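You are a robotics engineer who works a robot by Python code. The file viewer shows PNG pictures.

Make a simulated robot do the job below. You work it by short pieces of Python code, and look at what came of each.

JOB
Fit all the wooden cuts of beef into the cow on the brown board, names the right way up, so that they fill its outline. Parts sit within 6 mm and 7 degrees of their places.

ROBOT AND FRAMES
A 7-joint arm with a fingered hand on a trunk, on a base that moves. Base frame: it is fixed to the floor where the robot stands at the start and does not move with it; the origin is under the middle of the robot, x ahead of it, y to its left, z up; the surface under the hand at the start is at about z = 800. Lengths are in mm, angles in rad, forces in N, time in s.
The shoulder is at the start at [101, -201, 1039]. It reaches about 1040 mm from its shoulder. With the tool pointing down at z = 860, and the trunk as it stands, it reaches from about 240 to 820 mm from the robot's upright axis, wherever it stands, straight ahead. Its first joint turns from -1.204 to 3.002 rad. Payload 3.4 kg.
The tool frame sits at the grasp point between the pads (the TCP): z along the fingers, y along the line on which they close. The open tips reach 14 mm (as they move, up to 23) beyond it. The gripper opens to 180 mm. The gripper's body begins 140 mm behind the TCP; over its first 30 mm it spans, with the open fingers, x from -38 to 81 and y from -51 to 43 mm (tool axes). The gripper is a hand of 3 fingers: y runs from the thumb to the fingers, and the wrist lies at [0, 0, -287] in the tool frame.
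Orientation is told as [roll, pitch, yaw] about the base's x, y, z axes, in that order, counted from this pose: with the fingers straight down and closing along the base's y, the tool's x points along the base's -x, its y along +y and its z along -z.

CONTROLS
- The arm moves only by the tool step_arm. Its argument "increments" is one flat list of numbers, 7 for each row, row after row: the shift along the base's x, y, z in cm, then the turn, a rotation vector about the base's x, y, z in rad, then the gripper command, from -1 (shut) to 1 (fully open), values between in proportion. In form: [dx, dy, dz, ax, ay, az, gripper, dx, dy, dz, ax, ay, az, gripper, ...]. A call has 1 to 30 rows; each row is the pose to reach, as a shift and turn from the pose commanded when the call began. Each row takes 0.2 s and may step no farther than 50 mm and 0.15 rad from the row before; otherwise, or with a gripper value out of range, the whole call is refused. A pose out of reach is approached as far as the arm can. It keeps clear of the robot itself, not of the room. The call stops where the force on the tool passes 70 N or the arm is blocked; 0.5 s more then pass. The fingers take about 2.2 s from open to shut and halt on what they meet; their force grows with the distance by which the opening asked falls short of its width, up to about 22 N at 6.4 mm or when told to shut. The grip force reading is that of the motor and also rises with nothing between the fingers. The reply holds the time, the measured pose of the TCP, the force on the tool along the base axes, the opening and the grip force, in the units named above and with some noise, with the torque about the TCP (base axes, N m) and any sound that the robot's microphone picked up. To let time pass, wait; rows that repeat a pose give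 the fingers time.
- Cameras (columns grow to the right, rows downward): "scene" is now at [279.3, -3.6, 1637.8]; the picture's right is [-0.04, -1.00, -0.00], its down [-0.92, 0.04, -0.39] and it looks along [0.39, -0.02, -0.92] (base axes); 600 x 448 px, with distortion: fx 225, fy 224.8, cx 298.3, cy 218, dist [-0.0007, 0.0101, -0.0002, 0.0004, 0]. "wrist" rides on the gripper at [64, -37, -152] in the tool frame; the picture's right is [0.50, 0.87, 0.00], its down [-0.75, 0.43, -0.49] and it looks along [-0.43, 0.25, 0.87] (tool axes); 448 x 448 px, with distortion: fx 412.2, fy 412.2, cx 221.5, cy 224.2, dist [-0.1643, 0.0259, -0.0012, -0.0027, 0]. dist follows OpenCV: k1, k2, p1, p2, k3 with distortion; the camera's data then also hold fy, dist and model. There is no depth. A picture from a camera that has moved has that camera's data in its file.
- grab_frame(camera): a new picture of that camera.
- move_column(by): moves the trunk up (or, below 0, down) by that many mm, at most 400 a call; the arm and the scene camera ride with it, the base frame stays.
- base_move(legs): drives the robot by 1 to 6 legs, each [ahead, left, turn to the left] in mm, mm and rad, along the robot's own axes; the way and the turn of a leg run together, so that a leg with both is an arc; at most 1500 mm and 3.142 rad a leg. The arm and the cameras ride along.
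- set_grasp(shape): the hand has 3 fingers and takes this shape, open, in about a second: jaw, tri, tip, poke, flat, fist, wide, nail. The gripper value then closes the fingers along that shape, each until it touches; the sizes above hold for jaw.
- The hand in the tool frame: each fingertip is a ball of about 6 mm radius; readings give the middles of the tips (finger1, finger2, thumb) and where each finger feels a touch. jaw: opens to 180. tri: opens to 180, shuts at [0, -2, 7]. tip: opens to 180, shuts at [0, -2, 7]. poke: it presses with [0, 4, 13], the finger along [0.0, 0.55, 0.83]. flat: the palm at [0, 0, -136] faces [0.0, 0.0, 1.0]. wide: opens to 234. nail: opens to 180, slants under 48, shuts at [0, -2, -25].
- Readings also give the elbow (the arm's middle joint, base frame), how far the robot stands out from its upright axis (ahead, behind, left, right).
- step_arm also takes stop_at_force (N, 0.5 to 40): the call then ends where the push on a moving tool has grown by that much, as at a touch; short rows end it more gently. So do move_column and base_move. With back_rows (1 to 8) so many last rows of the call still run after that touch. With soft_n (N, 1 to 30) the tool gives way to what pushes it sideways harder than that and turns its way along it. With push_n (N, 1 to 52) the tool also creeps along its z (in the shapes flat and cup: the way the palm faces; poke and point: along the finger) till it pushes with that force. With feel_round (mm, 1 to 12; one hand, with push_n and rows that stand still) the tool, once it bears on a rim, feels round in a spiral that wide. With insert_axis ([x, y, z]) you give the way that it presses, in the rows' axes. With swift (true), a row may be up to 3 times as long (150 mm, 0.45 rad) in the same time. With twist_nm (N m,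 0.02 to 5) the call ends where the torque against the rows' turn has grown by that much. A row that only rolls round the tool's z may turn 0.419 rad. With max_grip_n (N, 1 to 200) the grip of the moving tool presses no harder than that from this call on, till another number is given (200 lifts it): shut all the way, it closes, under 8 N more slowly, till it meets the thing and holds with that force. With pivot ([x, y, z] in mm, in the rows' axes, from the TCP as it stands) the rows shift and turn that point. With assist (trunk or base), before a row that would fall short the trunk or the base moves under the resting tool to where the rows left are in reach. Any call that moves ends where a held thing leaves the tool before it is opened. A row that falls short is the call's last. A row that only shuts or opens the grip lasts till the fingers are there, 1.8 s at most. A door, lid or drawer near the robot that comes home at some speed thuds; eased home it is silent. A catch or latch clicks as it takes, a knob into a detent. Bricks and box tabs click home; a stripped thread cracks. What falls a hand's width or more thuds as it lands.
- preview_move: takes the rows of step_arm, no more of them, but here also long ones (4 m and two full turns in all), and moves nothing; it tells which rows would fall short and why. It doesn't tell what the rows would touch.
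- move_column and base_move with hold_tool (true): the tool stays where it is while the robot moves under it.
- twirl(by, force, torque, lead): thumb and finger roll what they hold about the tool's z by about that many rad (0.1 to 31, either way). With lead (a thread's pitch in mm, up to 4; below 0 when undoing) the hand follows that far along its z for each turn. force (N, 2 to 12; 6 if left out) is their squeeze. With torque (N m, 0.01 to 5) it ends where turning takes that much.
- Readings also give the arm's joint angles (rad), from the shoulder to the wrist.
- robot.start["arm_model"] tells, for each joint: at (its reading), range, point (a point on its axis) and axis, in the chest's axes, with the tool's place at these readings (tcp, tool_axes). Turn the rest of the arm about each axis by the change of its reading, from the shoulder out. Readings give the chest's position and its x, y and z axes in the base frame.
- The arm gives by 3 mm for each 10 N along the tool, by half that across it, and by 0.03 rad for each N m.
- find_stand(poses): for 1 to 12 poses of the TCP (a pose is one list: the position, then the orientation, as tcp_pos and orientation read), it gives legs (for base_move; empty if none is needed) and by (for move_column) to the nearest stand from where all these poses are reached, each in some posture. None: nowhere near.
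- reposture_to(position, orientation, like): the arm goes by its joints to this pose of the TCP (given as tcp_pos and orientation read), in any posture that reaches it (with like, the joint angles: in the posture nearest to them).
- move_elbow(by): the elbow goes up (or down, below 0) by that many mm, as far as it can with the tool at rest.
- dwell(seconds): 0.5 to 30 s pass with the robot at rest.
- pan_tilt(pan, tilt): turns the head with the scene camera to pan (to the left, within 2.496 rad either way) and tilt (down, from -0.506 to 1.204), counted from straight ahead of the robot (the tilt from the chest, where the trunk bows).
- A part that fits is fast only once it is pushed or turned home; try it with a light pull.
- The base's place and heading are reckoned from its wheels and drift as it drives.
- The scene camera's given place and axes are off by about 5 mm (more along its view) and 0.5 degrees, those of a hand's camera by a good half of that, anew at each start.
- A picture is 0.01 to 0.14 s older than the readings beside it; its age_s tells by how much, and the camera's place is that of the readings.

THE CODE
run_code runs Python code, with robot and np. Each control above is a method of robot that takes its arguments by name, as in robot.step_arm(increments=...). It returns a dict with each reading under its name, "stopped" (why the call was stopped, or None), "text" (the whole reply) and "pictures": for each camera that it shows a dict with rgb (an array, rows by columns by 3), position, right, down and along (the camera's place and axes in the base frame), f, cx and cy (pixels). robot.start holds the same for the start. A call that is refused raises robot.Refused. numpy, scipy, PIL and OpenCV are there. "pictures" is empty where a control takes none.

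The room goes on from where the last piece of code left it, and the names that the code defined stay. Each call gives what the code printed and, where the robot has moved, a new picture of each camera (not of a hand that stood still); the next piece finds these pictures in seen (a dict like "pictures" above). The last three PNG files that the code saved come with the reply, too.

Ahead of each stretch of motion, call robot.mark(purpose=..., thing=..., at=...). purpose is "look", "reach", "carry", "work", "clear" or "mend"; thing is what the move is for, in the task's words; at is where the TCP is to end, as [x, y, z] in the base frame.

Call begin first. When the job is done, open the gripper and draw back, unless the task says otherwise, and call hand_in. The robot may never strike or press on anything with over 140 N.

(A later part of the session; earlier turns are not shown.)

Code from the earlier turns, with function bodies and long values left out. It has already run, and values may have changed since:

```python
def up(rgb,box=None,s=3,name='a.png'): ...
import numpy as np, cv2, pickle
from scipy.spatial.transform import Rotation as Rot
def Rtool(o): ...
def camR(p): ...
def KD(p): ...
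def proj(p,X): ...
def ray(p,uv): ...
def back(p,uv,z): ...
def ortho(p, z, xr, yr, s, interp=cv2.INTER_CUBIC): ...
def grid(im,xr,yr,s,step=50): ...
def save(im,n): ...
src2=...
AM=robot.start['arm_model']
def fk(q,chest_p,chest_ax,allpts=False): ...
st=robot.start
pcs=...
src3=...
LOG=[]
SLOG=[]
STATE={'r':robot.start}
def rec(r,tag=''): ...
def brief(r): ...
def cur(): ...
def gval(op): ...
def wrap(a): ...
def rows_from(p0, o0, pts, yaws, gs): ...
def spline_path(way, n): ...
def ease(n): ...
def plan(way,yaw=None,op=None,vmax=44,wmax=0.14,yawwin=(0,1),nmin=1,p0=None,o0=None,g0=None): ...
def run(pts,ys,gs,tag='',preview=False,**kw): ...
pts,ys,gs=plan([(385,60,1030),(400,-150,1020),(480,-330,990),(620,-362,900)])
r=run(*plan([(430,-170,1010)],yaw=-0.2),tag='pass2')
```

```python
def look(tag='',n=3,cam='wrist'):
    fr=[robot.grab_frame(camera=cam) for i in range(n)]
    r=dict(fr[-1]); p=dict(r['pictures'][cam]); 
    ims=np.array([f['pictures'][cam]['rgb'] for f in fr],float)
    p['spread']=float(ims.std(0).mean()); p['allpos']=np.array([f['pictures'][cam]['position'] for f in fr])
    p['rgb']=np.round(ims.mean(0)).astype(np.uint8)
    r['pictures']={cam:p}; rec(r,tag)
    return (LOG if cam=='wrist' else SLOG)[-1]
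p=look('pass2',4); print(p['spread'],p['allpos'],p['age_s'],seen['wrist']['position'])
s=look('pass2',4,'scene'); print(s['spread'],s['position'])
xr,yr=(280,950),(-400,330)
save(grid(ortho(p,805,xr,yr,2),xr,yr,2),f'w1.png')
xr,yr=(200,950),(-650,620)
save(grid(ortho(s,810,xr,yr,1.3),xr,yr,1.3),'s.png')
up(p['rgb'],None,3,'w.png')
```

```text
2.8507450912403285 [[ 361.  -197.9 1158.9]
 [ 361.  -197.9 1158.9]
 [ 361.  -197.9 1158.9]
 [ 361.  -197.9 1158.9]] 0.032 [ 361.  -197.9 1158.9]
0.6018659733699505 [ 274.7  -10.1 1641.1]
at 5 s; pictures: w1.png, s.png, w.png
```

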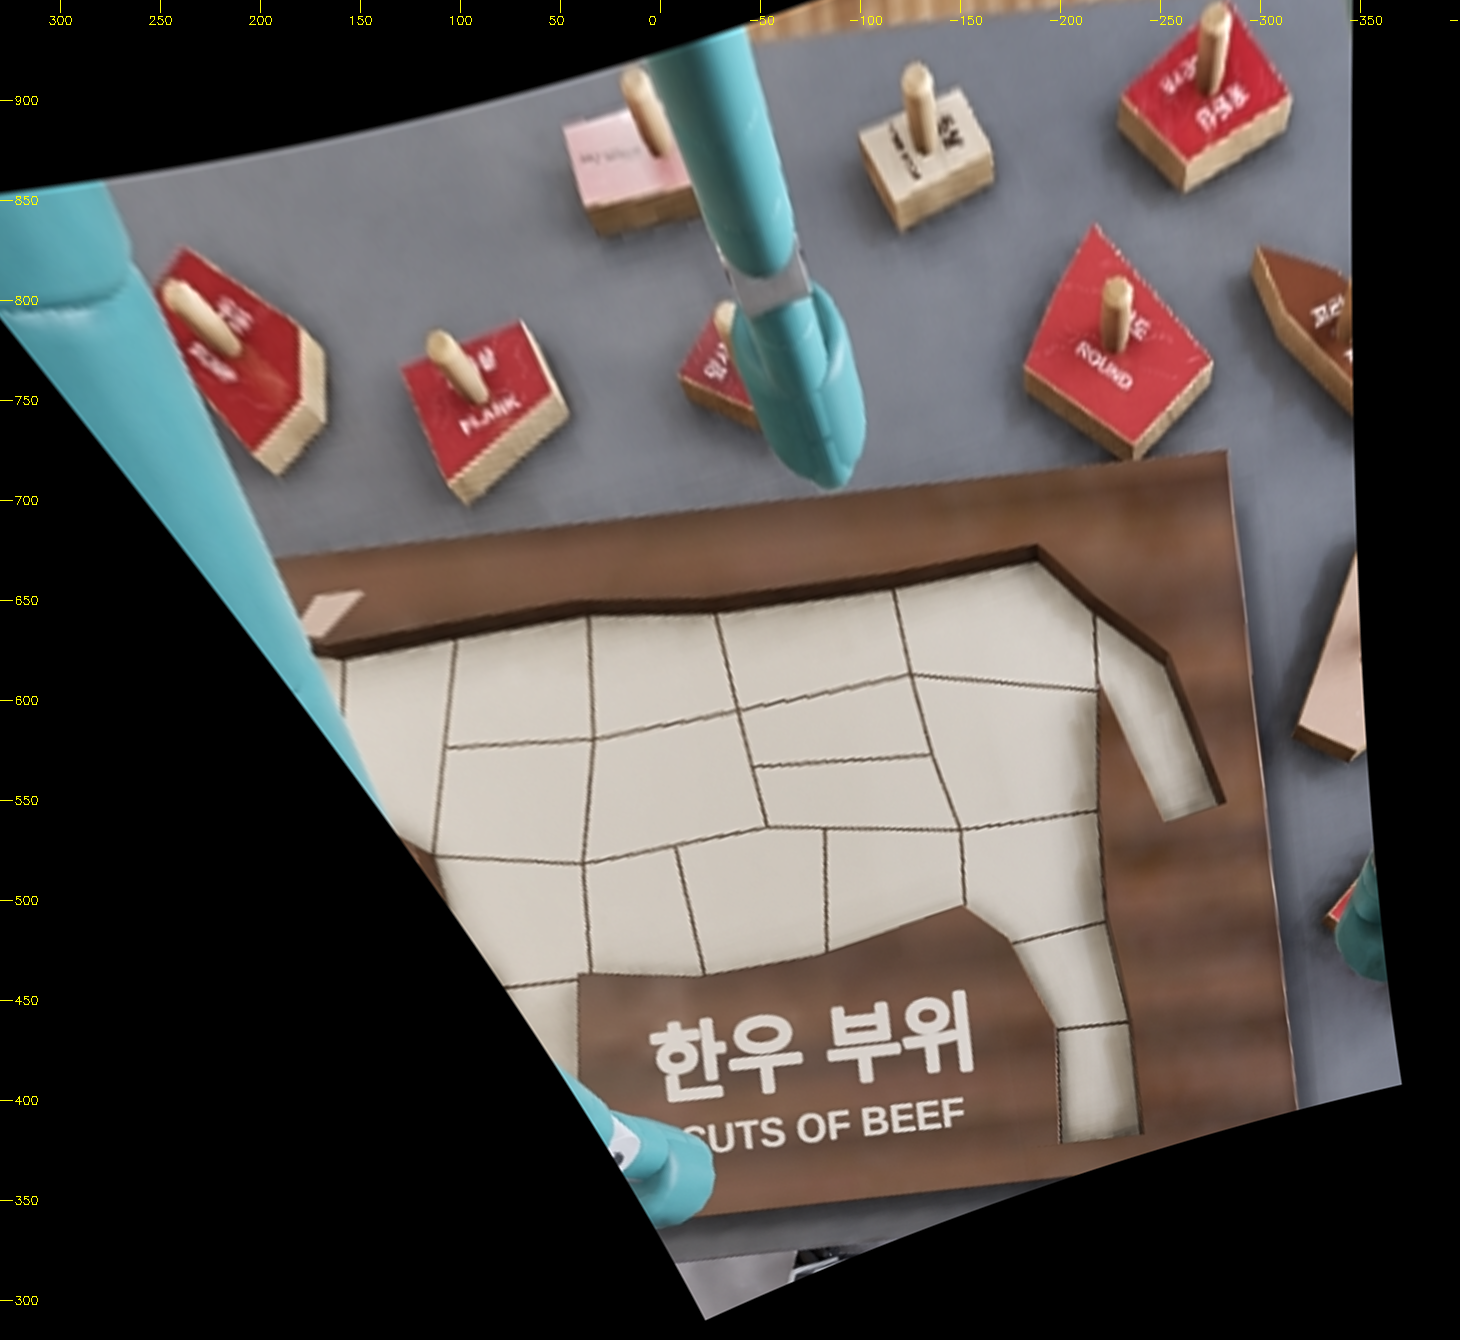

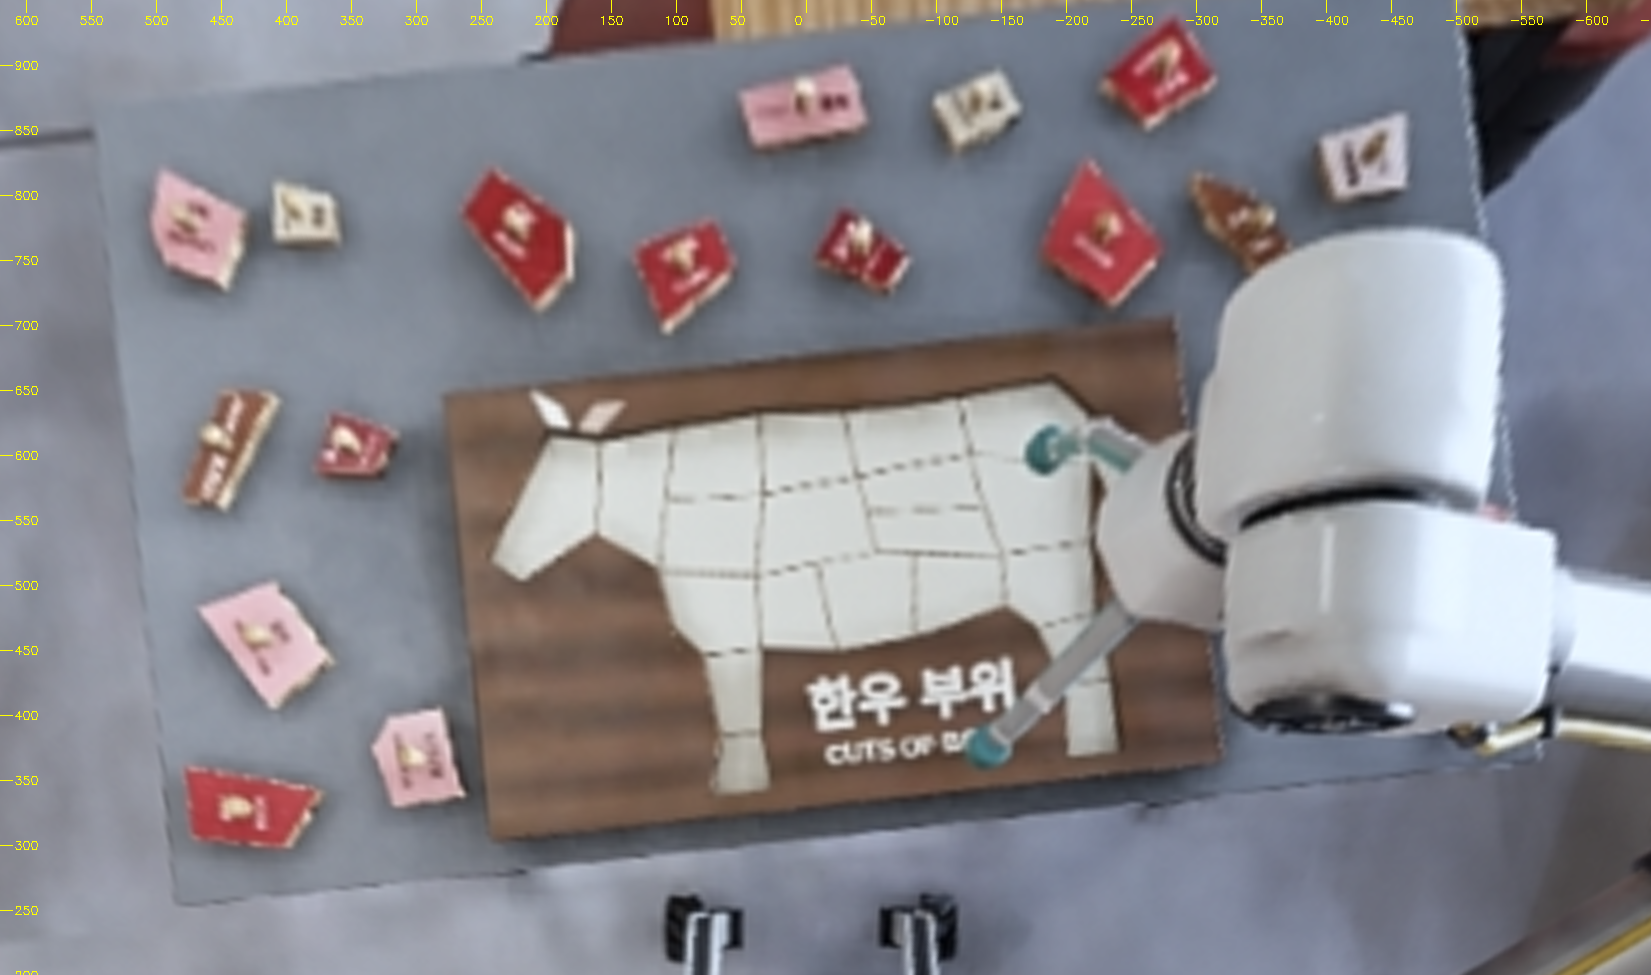

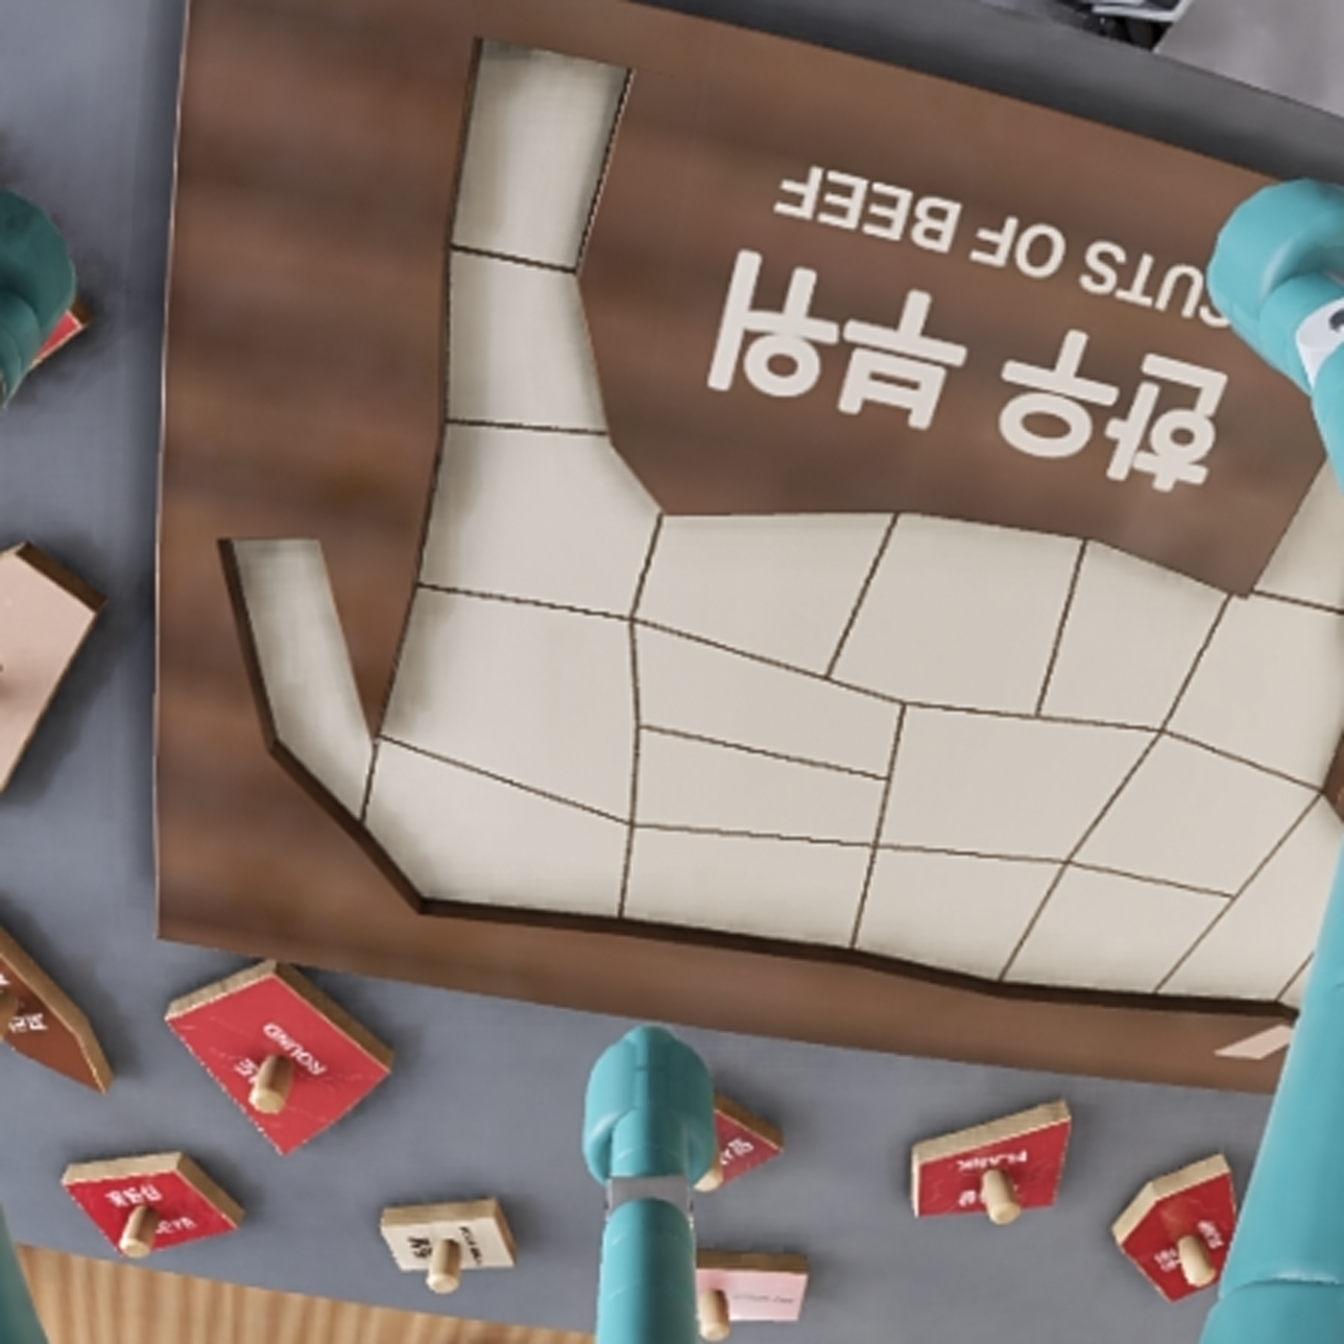

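```python
r=run(*plan([(480,-340,985)],yaw=-0.6),tag='pass3'); brief(r)
p=look('pass3',4)
s=look('pass3',2,'scene')
xr,yr=(330,950),(-600,-50)
save(grid(ortho(p,812,xr,yr,2.2),xr,yr,2.2),f'w1.png')
up(p['rgb'],None,3,'w.png')
```

```text
{'stopped': None, 'time_s': 6.3, 'tcp_pos': [481.4, -337.4, 986.5], 'orientation': [-0.001, 0.004, -0.605], 'contact_force': [-0.3, -0.1, 0.5], 'opening': 179.8, 'grip_force': 0.0, 'joint angles': [2.307, 1.241, -1.37, 2.15, 2.08, -2.004, 0.07], 'robot x, y, heading': [4.7, -0.0, 0.0]}
at 6 s; pictures: scene, wrist, w1.png, w.png
```

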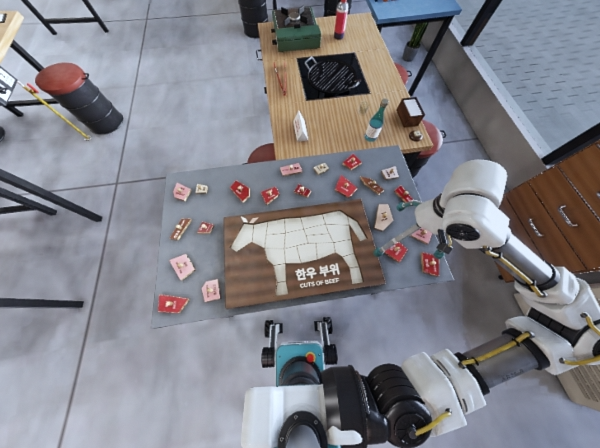

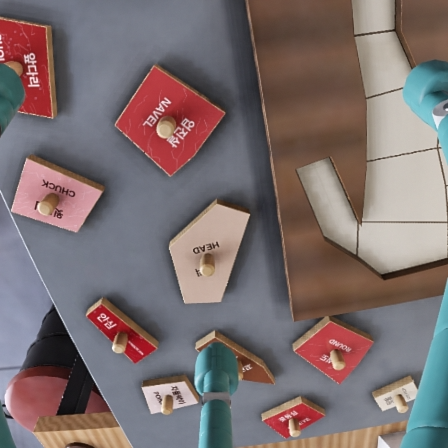

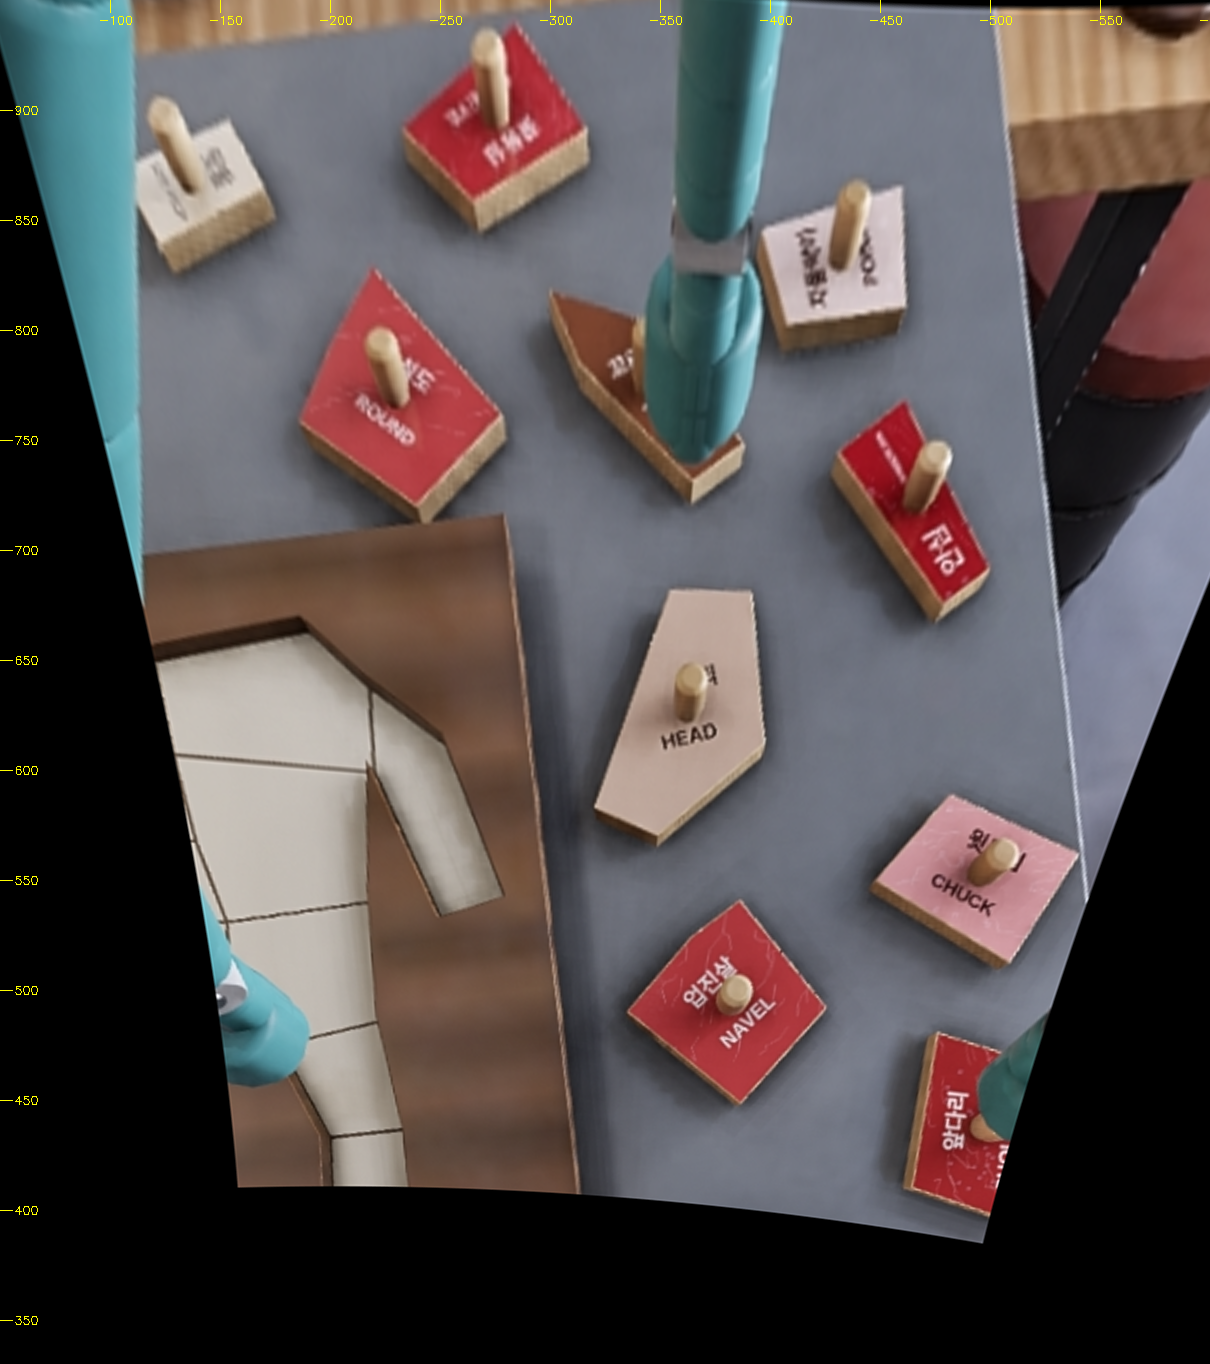

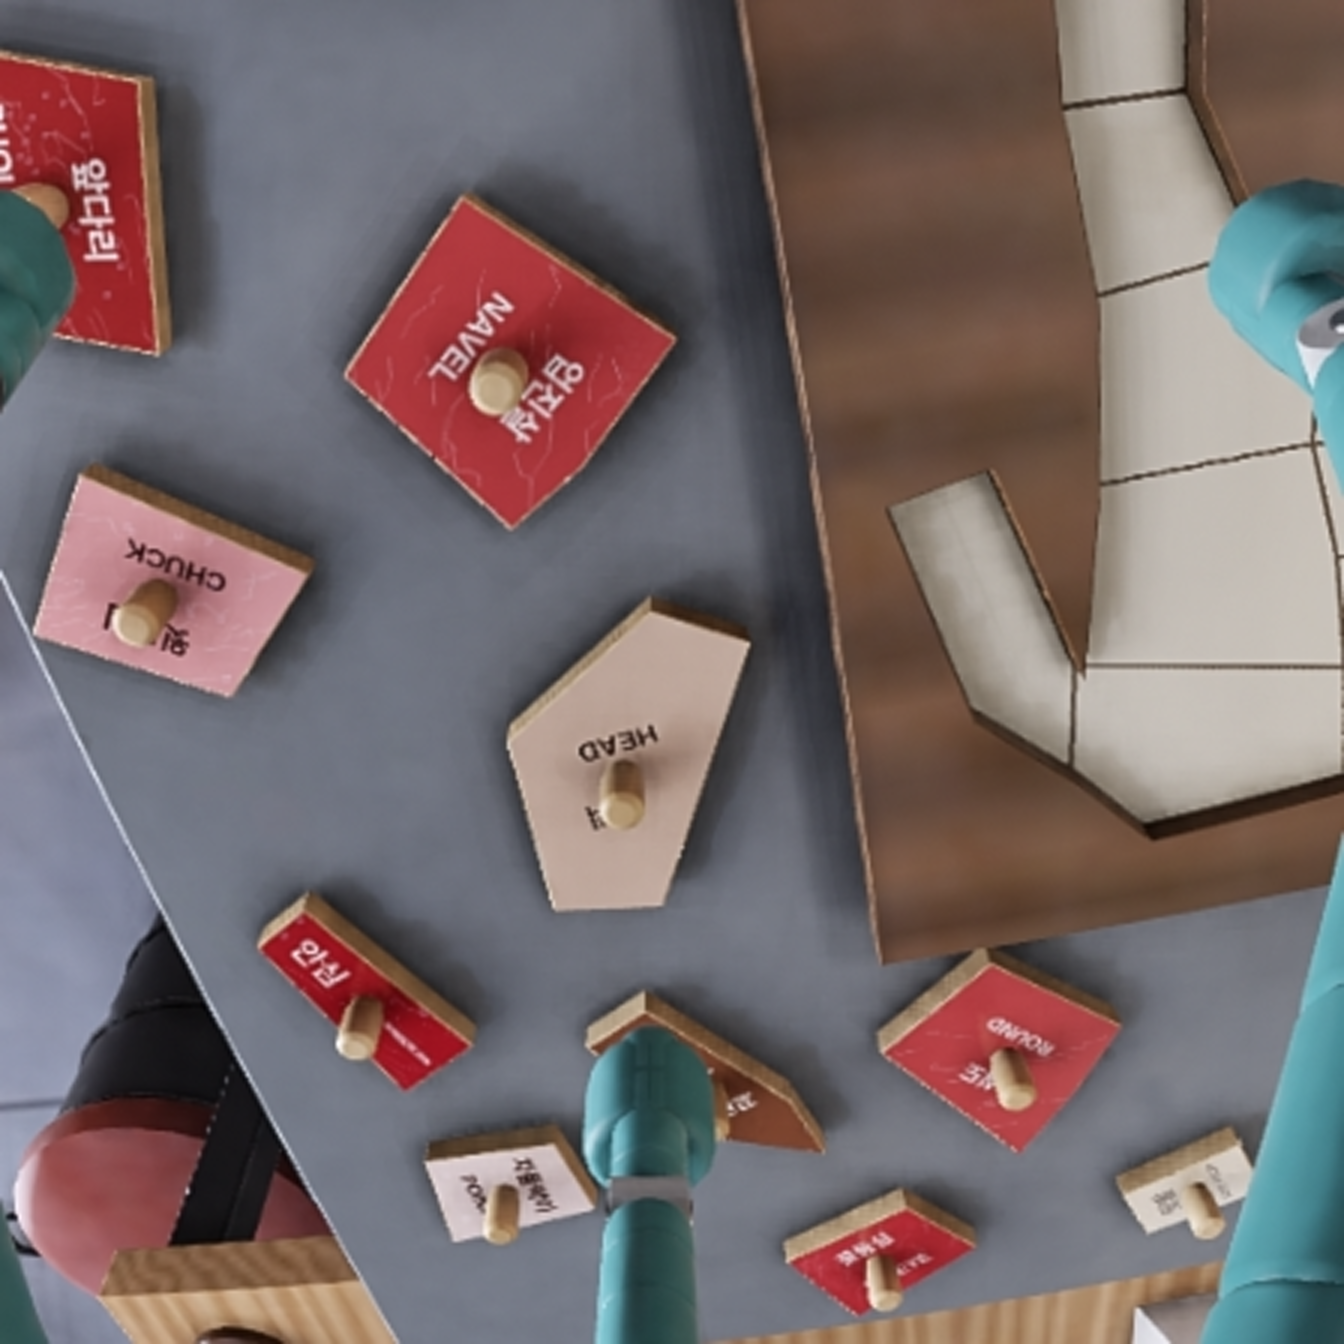

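```python
print([(l['tag']) for l in LOG])
def u3(x): return (np.array(x,float)+0.5)/3-0.5
def tri(obs):
    A=np.zeros((3,3));b=np.zeros(3);rs=[]
    for p,uv in obs:
        d=ray(p,uv)[0]; d/=np.linalg.norm(d); M=np.eye(3)-np.outer(d,d); A+=M; b+=M@np.array(p['position']); rs.append((M,np.array(p['position'])))
    X=np.linalg.solve(A,b); return X,[round(float(np.linalg.norm(M@(X-o))),2) for M,o in rs]
T={'floor neck/chuck top':{0:(78,668),1:(1157,991)},'floor T':{0:(128,566),1:(1234,896)},'ear tip':{0:(141,755),1:(1215,1052)},
'floor X':{1:(634,621),2:(1314,444)},'floor tail':{1:(378,737),2:(1075,665)},'floor knuckle/shank':{1:(446,421),2:(1099,296)},'floor shank/foot':{1:(451,246),2:(1064,107)},'board corner':{1:(158,938),2:(882,964)},
'rim rump':{1:(417,913),2:(1150,840)},'floor rump':{1:(428,897),2:(1156,822)},
'round1':{1:(166,1020),2:(880,1053)},'round2':{1:(286,1156),2:(1019,1152)},'round3':{1:(391,1068),2:(1120,1024)},'round4':{1:(274,977),2:(989,965)},'round4b':{1:(274,960),2:(986,948)},
'roundknob':{1:(267,1100),2:(1016,1098)},'ribeyeknob':{1:(136,1245),2:(885,1300)},'rumpknob':{0:(224,1052),1:(1199,1274)},
'rump1':{0:(252,942),1:(1230,1171)},'rump2':{0:(178,958),1:(1153,1195)},'rump3':{0:(157,1003),1:(1115,1238)},'rump4':{0:(250,1103),1:(1175,1302)},
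}
for k,v in T.items():
    X,e=tri([(LOG[i],u3(uv)) for i,uv in v.items()]); print(k,X.round(1),e)
for l in LOG:
    Rt=Rtool(l['ori']); print(Rt.T@(l['position']-l['tcp']), (Rt.T@camR(l)).round(4).T.tolist())
```

```text
['start', 'pass2', 'pass3']
floor neck/chuck top [626.   98.6 811.4] [1.48, 1.48]
floor T [574.3 102.8 811.2] [1.8, 1.8]
ear tip [642.8 134.2 821.3] [1.93, 1.93]
floor X [ 533.6 -149.5  807.6] [0.71, 0.71]
floor tail [ 601.7 -218.3  808.9] [0.73, 0.73]
floor knuckle/shank [ 485.4 -221.7  815.2] [0.33, 0.33]
floor shank/foot [ 436.8 -232.8  814. ] [0.26, 0.26]
board corner [ 710.2 -279.6  818.9] [0.32, 0.32]
rim rump [ 665.7 -189.3  818. ] [0.39, 0.39]
floor rump [ 660.3 -186.9  814.9] [0.0, 0.0]
round1 [ 774.4 -276.5  800.7] [0.24, 0.24]
round2 [ 842.1 -215.5  801.6] [0.48, 0.48]
round3 [ 769.5 -181.4  800.9] [0.12, 0.12]
round4 [ 732.3 -236.3  801.2] [0.73, 0.73]
round4b [ 724.5 -237.8  800. ] [0.57, 0.57]
roundknob [ 781.8 -227.   822.4] [0.07, 0.07]
ribeyeknob [ 912.3 -273.6  821.3] [0.53, 0.53]
rumpknob [779.2 216.1 824.4] [1.59, 1.59]
rump1 [726.2 206.1 805.1] [2.42, 2.42]
rump2 [754.5 180.  803.1] [3.38, 3.38]
rump3 [789.5 179.9 802.4] [2.77, 2.77]
rump4 [827.8 240.5 806.3] [2.07, 2.07]
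[  63.05631762  -37.64796961 -152.04923937] [[0.5004, 0.8658, 0.0016], [-0.7526, 0.4359, -0.4935], [-0.428, 0.2457, 0.8697]]
[  63.19152672  -37.24290049 -151.2501812 ] [[0.4996, 0.8663, -0.0007], [-0.7546, 0.4348, -0.4915], [-0.4255, 0.2461, 0.8709]]
[  63.56429085  -36.75589341 -152.01028001] [[0.5008, 0.8655, -0.0005], [-0.7531, 0.4355, -0.4932], [-0.4267, 0.2474, 0.8699]]
at 6 s; pictures: none, as the robot has not moved
```

```python
def centroid(P):
    P=np.asarray(P)[:,:2]; Q=np.roll(P,-1,0); c=P[:,0]*Q[:,1]-Q[:,0]*P[:,1]
    return ((P+Q)*c[:,None]).sum(0)/(3*c.sum())
H=back(LOG[2],u3([(509,745),(554,911),(665,904),(749,643),(651,613)]),802); print(H.round(1),centroid(H), back(LOG[2],u3([(622,808)]),823))
c=centroid(H)
pl=plan([(c[0]-10,c[1],915),(c[0],c[1],872)],yaw=-0.6,op=44,nmin=8)
print(len(pl[0]),run(*pl,preview=True)['text'])
r=run(*pl); brief(r); print(r['fingertips'])
p=look('head_pre',4)
up(p['rgb'],None,3,'w.png')
```

```text
[[ 619.7 -399.   802. ]
 [ 690.1 -393.3  802. ]
 [ 690.  -354.   802. ]
 [ 588.7 -319.8  802. ]
 [ 576.  -349.1  802. ]] [ 634.60086563 -363.12318284] [[ 632.6161413  -362.86042452  823.        ]]
8 every row is in reach
fingertips at the last pose, as now bent (base frame): [[592.0, -277.0, 864.0], [730.0, -370.0, 865.0], [580.0, -443.0, 865.0]]
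{'stopped': None, 'time_s': 8.5, 'tcp_pos': [631.3, -363.5, 869.7], 'orientation': [0.003, -0.004, -0.593], 'contact_force': [1.1, -0.4, 0.6], 'opening': 42.3, 'grip_force': 0.1, 'joint angles': [2.054, 1.079, -1.524, 1.819, 1.716, -1.768, -0.222], 'robot x, y, heading': [4.8, -0.0, 0.0]}
[[24.2, 13.3, 6.9], [-24.0, 14.1, 7.7], [-0.3, -27.2, 7.2]]
at 9 s; pictures: scene, wrist, w.png
```

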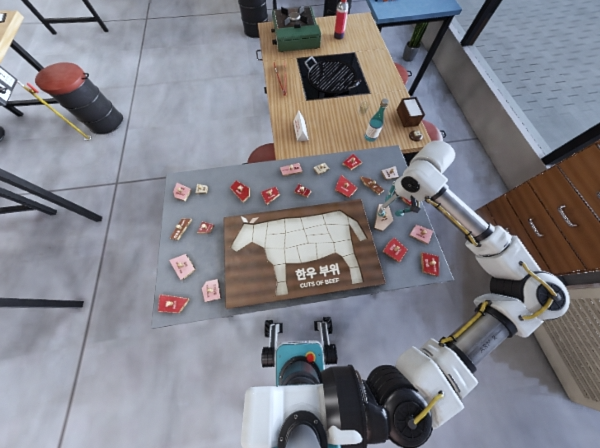

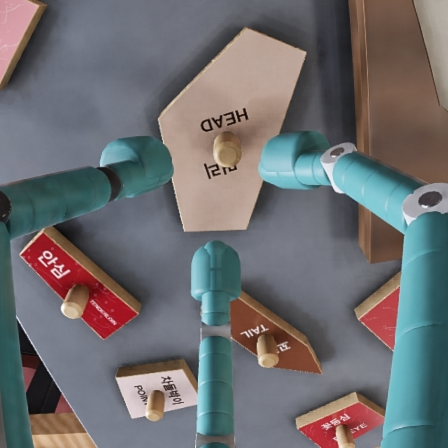

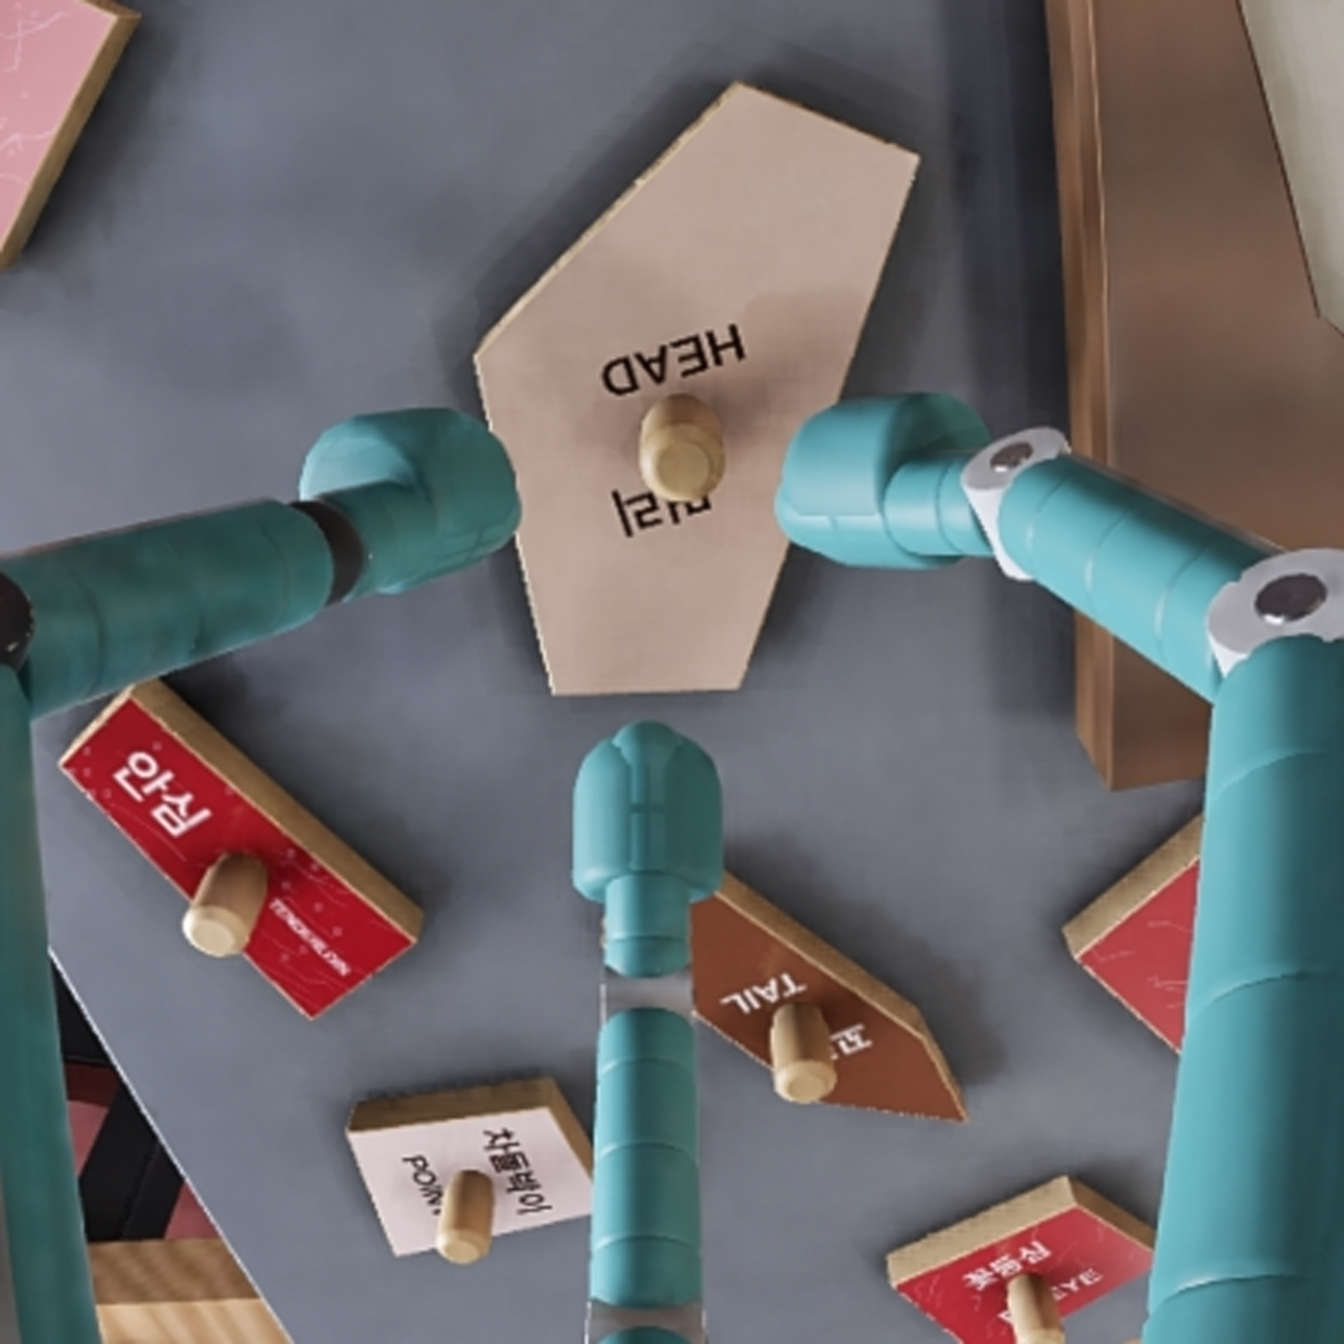

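```python
V0={}
def addv(n,i,uv,z=811): V0[n]=back(LOG[i],u3([uv]),z)[0][:2]
for n,uv in dict(A0=(298,765),A1=(218,714),H1=(283,578),H2=(465,568),H3=(508,635),E1=(198,326),E2=(160,231),K1=(193,32),K2=(103,3)).items(): addv(n,0,uv)
for n,uv in dict(A2=(1157,991),A3=(1001,981),A4=(853,949),A5=(621,917),A6=(428,897),A7=(362,818),T1=(280,740),T2=(233,535),T3=(322,536),B2=(1234,896),B3=(1069,861),B4=(875,846),B5=(632,824),B6=(378,737),C4=(890,779),C5=(638,726),D1=(1322,792),D2=(1166,731),D3=(1039,715),D4=(904,704),D5=(828,678),D6=(634,621),D7=(417,585),E3=(1232,586),E4=(1086,538),E5=(897,510),E6=(662,511),E7=(606,434),E8=(446,421),F1=(576,271),F2=(451,246),G1=(626,70),G2=(483,40)).items(): addv(n,1,uv)
V0['L1']=V0['K1']+np.array([-46,5.]); V0['L2']=V0['K2']+np.array([-44,-5.])
CELLS={'head':['A0','A1','H1','H2','H3'],'neck':['A1','A2','D1','H1'],'chuck':['A2','A3','B3','B2'],'shoulder':['B2','B3','D2','D1'],
'brisket':['D1','D2','E3','E2','E1'],'fshank':['E2','E3','K2','K1'],'ffoot':['K1','K2','L2','L1'],'ribeye':['A3','A4','B4','B3'],'srib':['B3','B4','D4','D2'],
'point':['D2','D3','E4','E3'],'navel':['D3','D4','D5','E5','E4'],'flank':['D5','D6','E6','E5'],'strip':['A4','A5','B5','B4'],'tender':['B4','B5','C5','C4'],
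'skirt':['C4','C5','D6','D4'],'rump':['A5','A6','A7','B6','B5'],'round':['B5','B6','D7','D6'],'knuckle':['D6','D7','E8','E7','E6'],'hshank':['E7','E8','F2','F1'],'hfoot':['F1','F2','G2','G1'],'tail':['A7','T1','T2','T3','B6']}
OUT=['A0','A1','A2','A3','A4','A5','A6','A7','T1','T2','T3','B6','D7','E8','F2','G2','G1','F1','E7','E6','E5','E4','E3','K2','L2','L1','K1','E2','E1','D1','H1','H2','H3']
INNER=[('A1','H1'),('A2','B2'),('B2','D1'),('A3','B3'),('B3','D2'),('D2','E3'),('A4','B4'),('B4','C4'),('C4','D4'),('A5','B5'),('B5','C5'),('C5','D6'),('D6','E6'),('A7','B6'),
('B2','B3'),('B3','B4'),('B4','B5'),('B5','B6'),('C4','C5'),('D1','D2'),('D2','D3'),('D3','D4'),('D4','D5'),('D5','D6'),('D6','D7'),('D3','E4'),('D5','E5'),('E2','E3'),('K1','K2'),('E7','E8'),('F1','F2')]
def drawpolys(p,polys,s=3,col=(0,255,0),im=None):
    if im is None: im=cv2.resize(np.ascontiguousarray(p['rgb']),None,fx=s,fy=s,interpolation=cv2.INTER_CUBIC)
    for P in polys:
        P=np.asarray(P,float)
        for a,b in zip(P,np.roll(P,-1,0)):
            X=a+(b-a)*np.linspace(0,1,12)[:,None]
            c=(X-p['position'])@camR(p)
            if (c[:,2]<30).any() or (np.abs(c[:,:2]/c[:,2:])>0.9).any(): continue
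            uv=(proj(p,X)+0.5)*s-0.5
            cv2.polylines(im,[np.round(uv*16).astype(np.int32)],False,col,1,cv2.LINE_AA,4)
    return im
def z3(P,z): P=np.asarray(P,float); return np.c_[P[:,:2],np.full(len(P),z)]
for i in (0,1):
    save(drawpolys(LOG[i],[z3([V0[n] for n in c],811) for c in CELLS.values()]),f'w{i}.png')
```

```text
at 9 s; pictures: w0.png, w1.png
```

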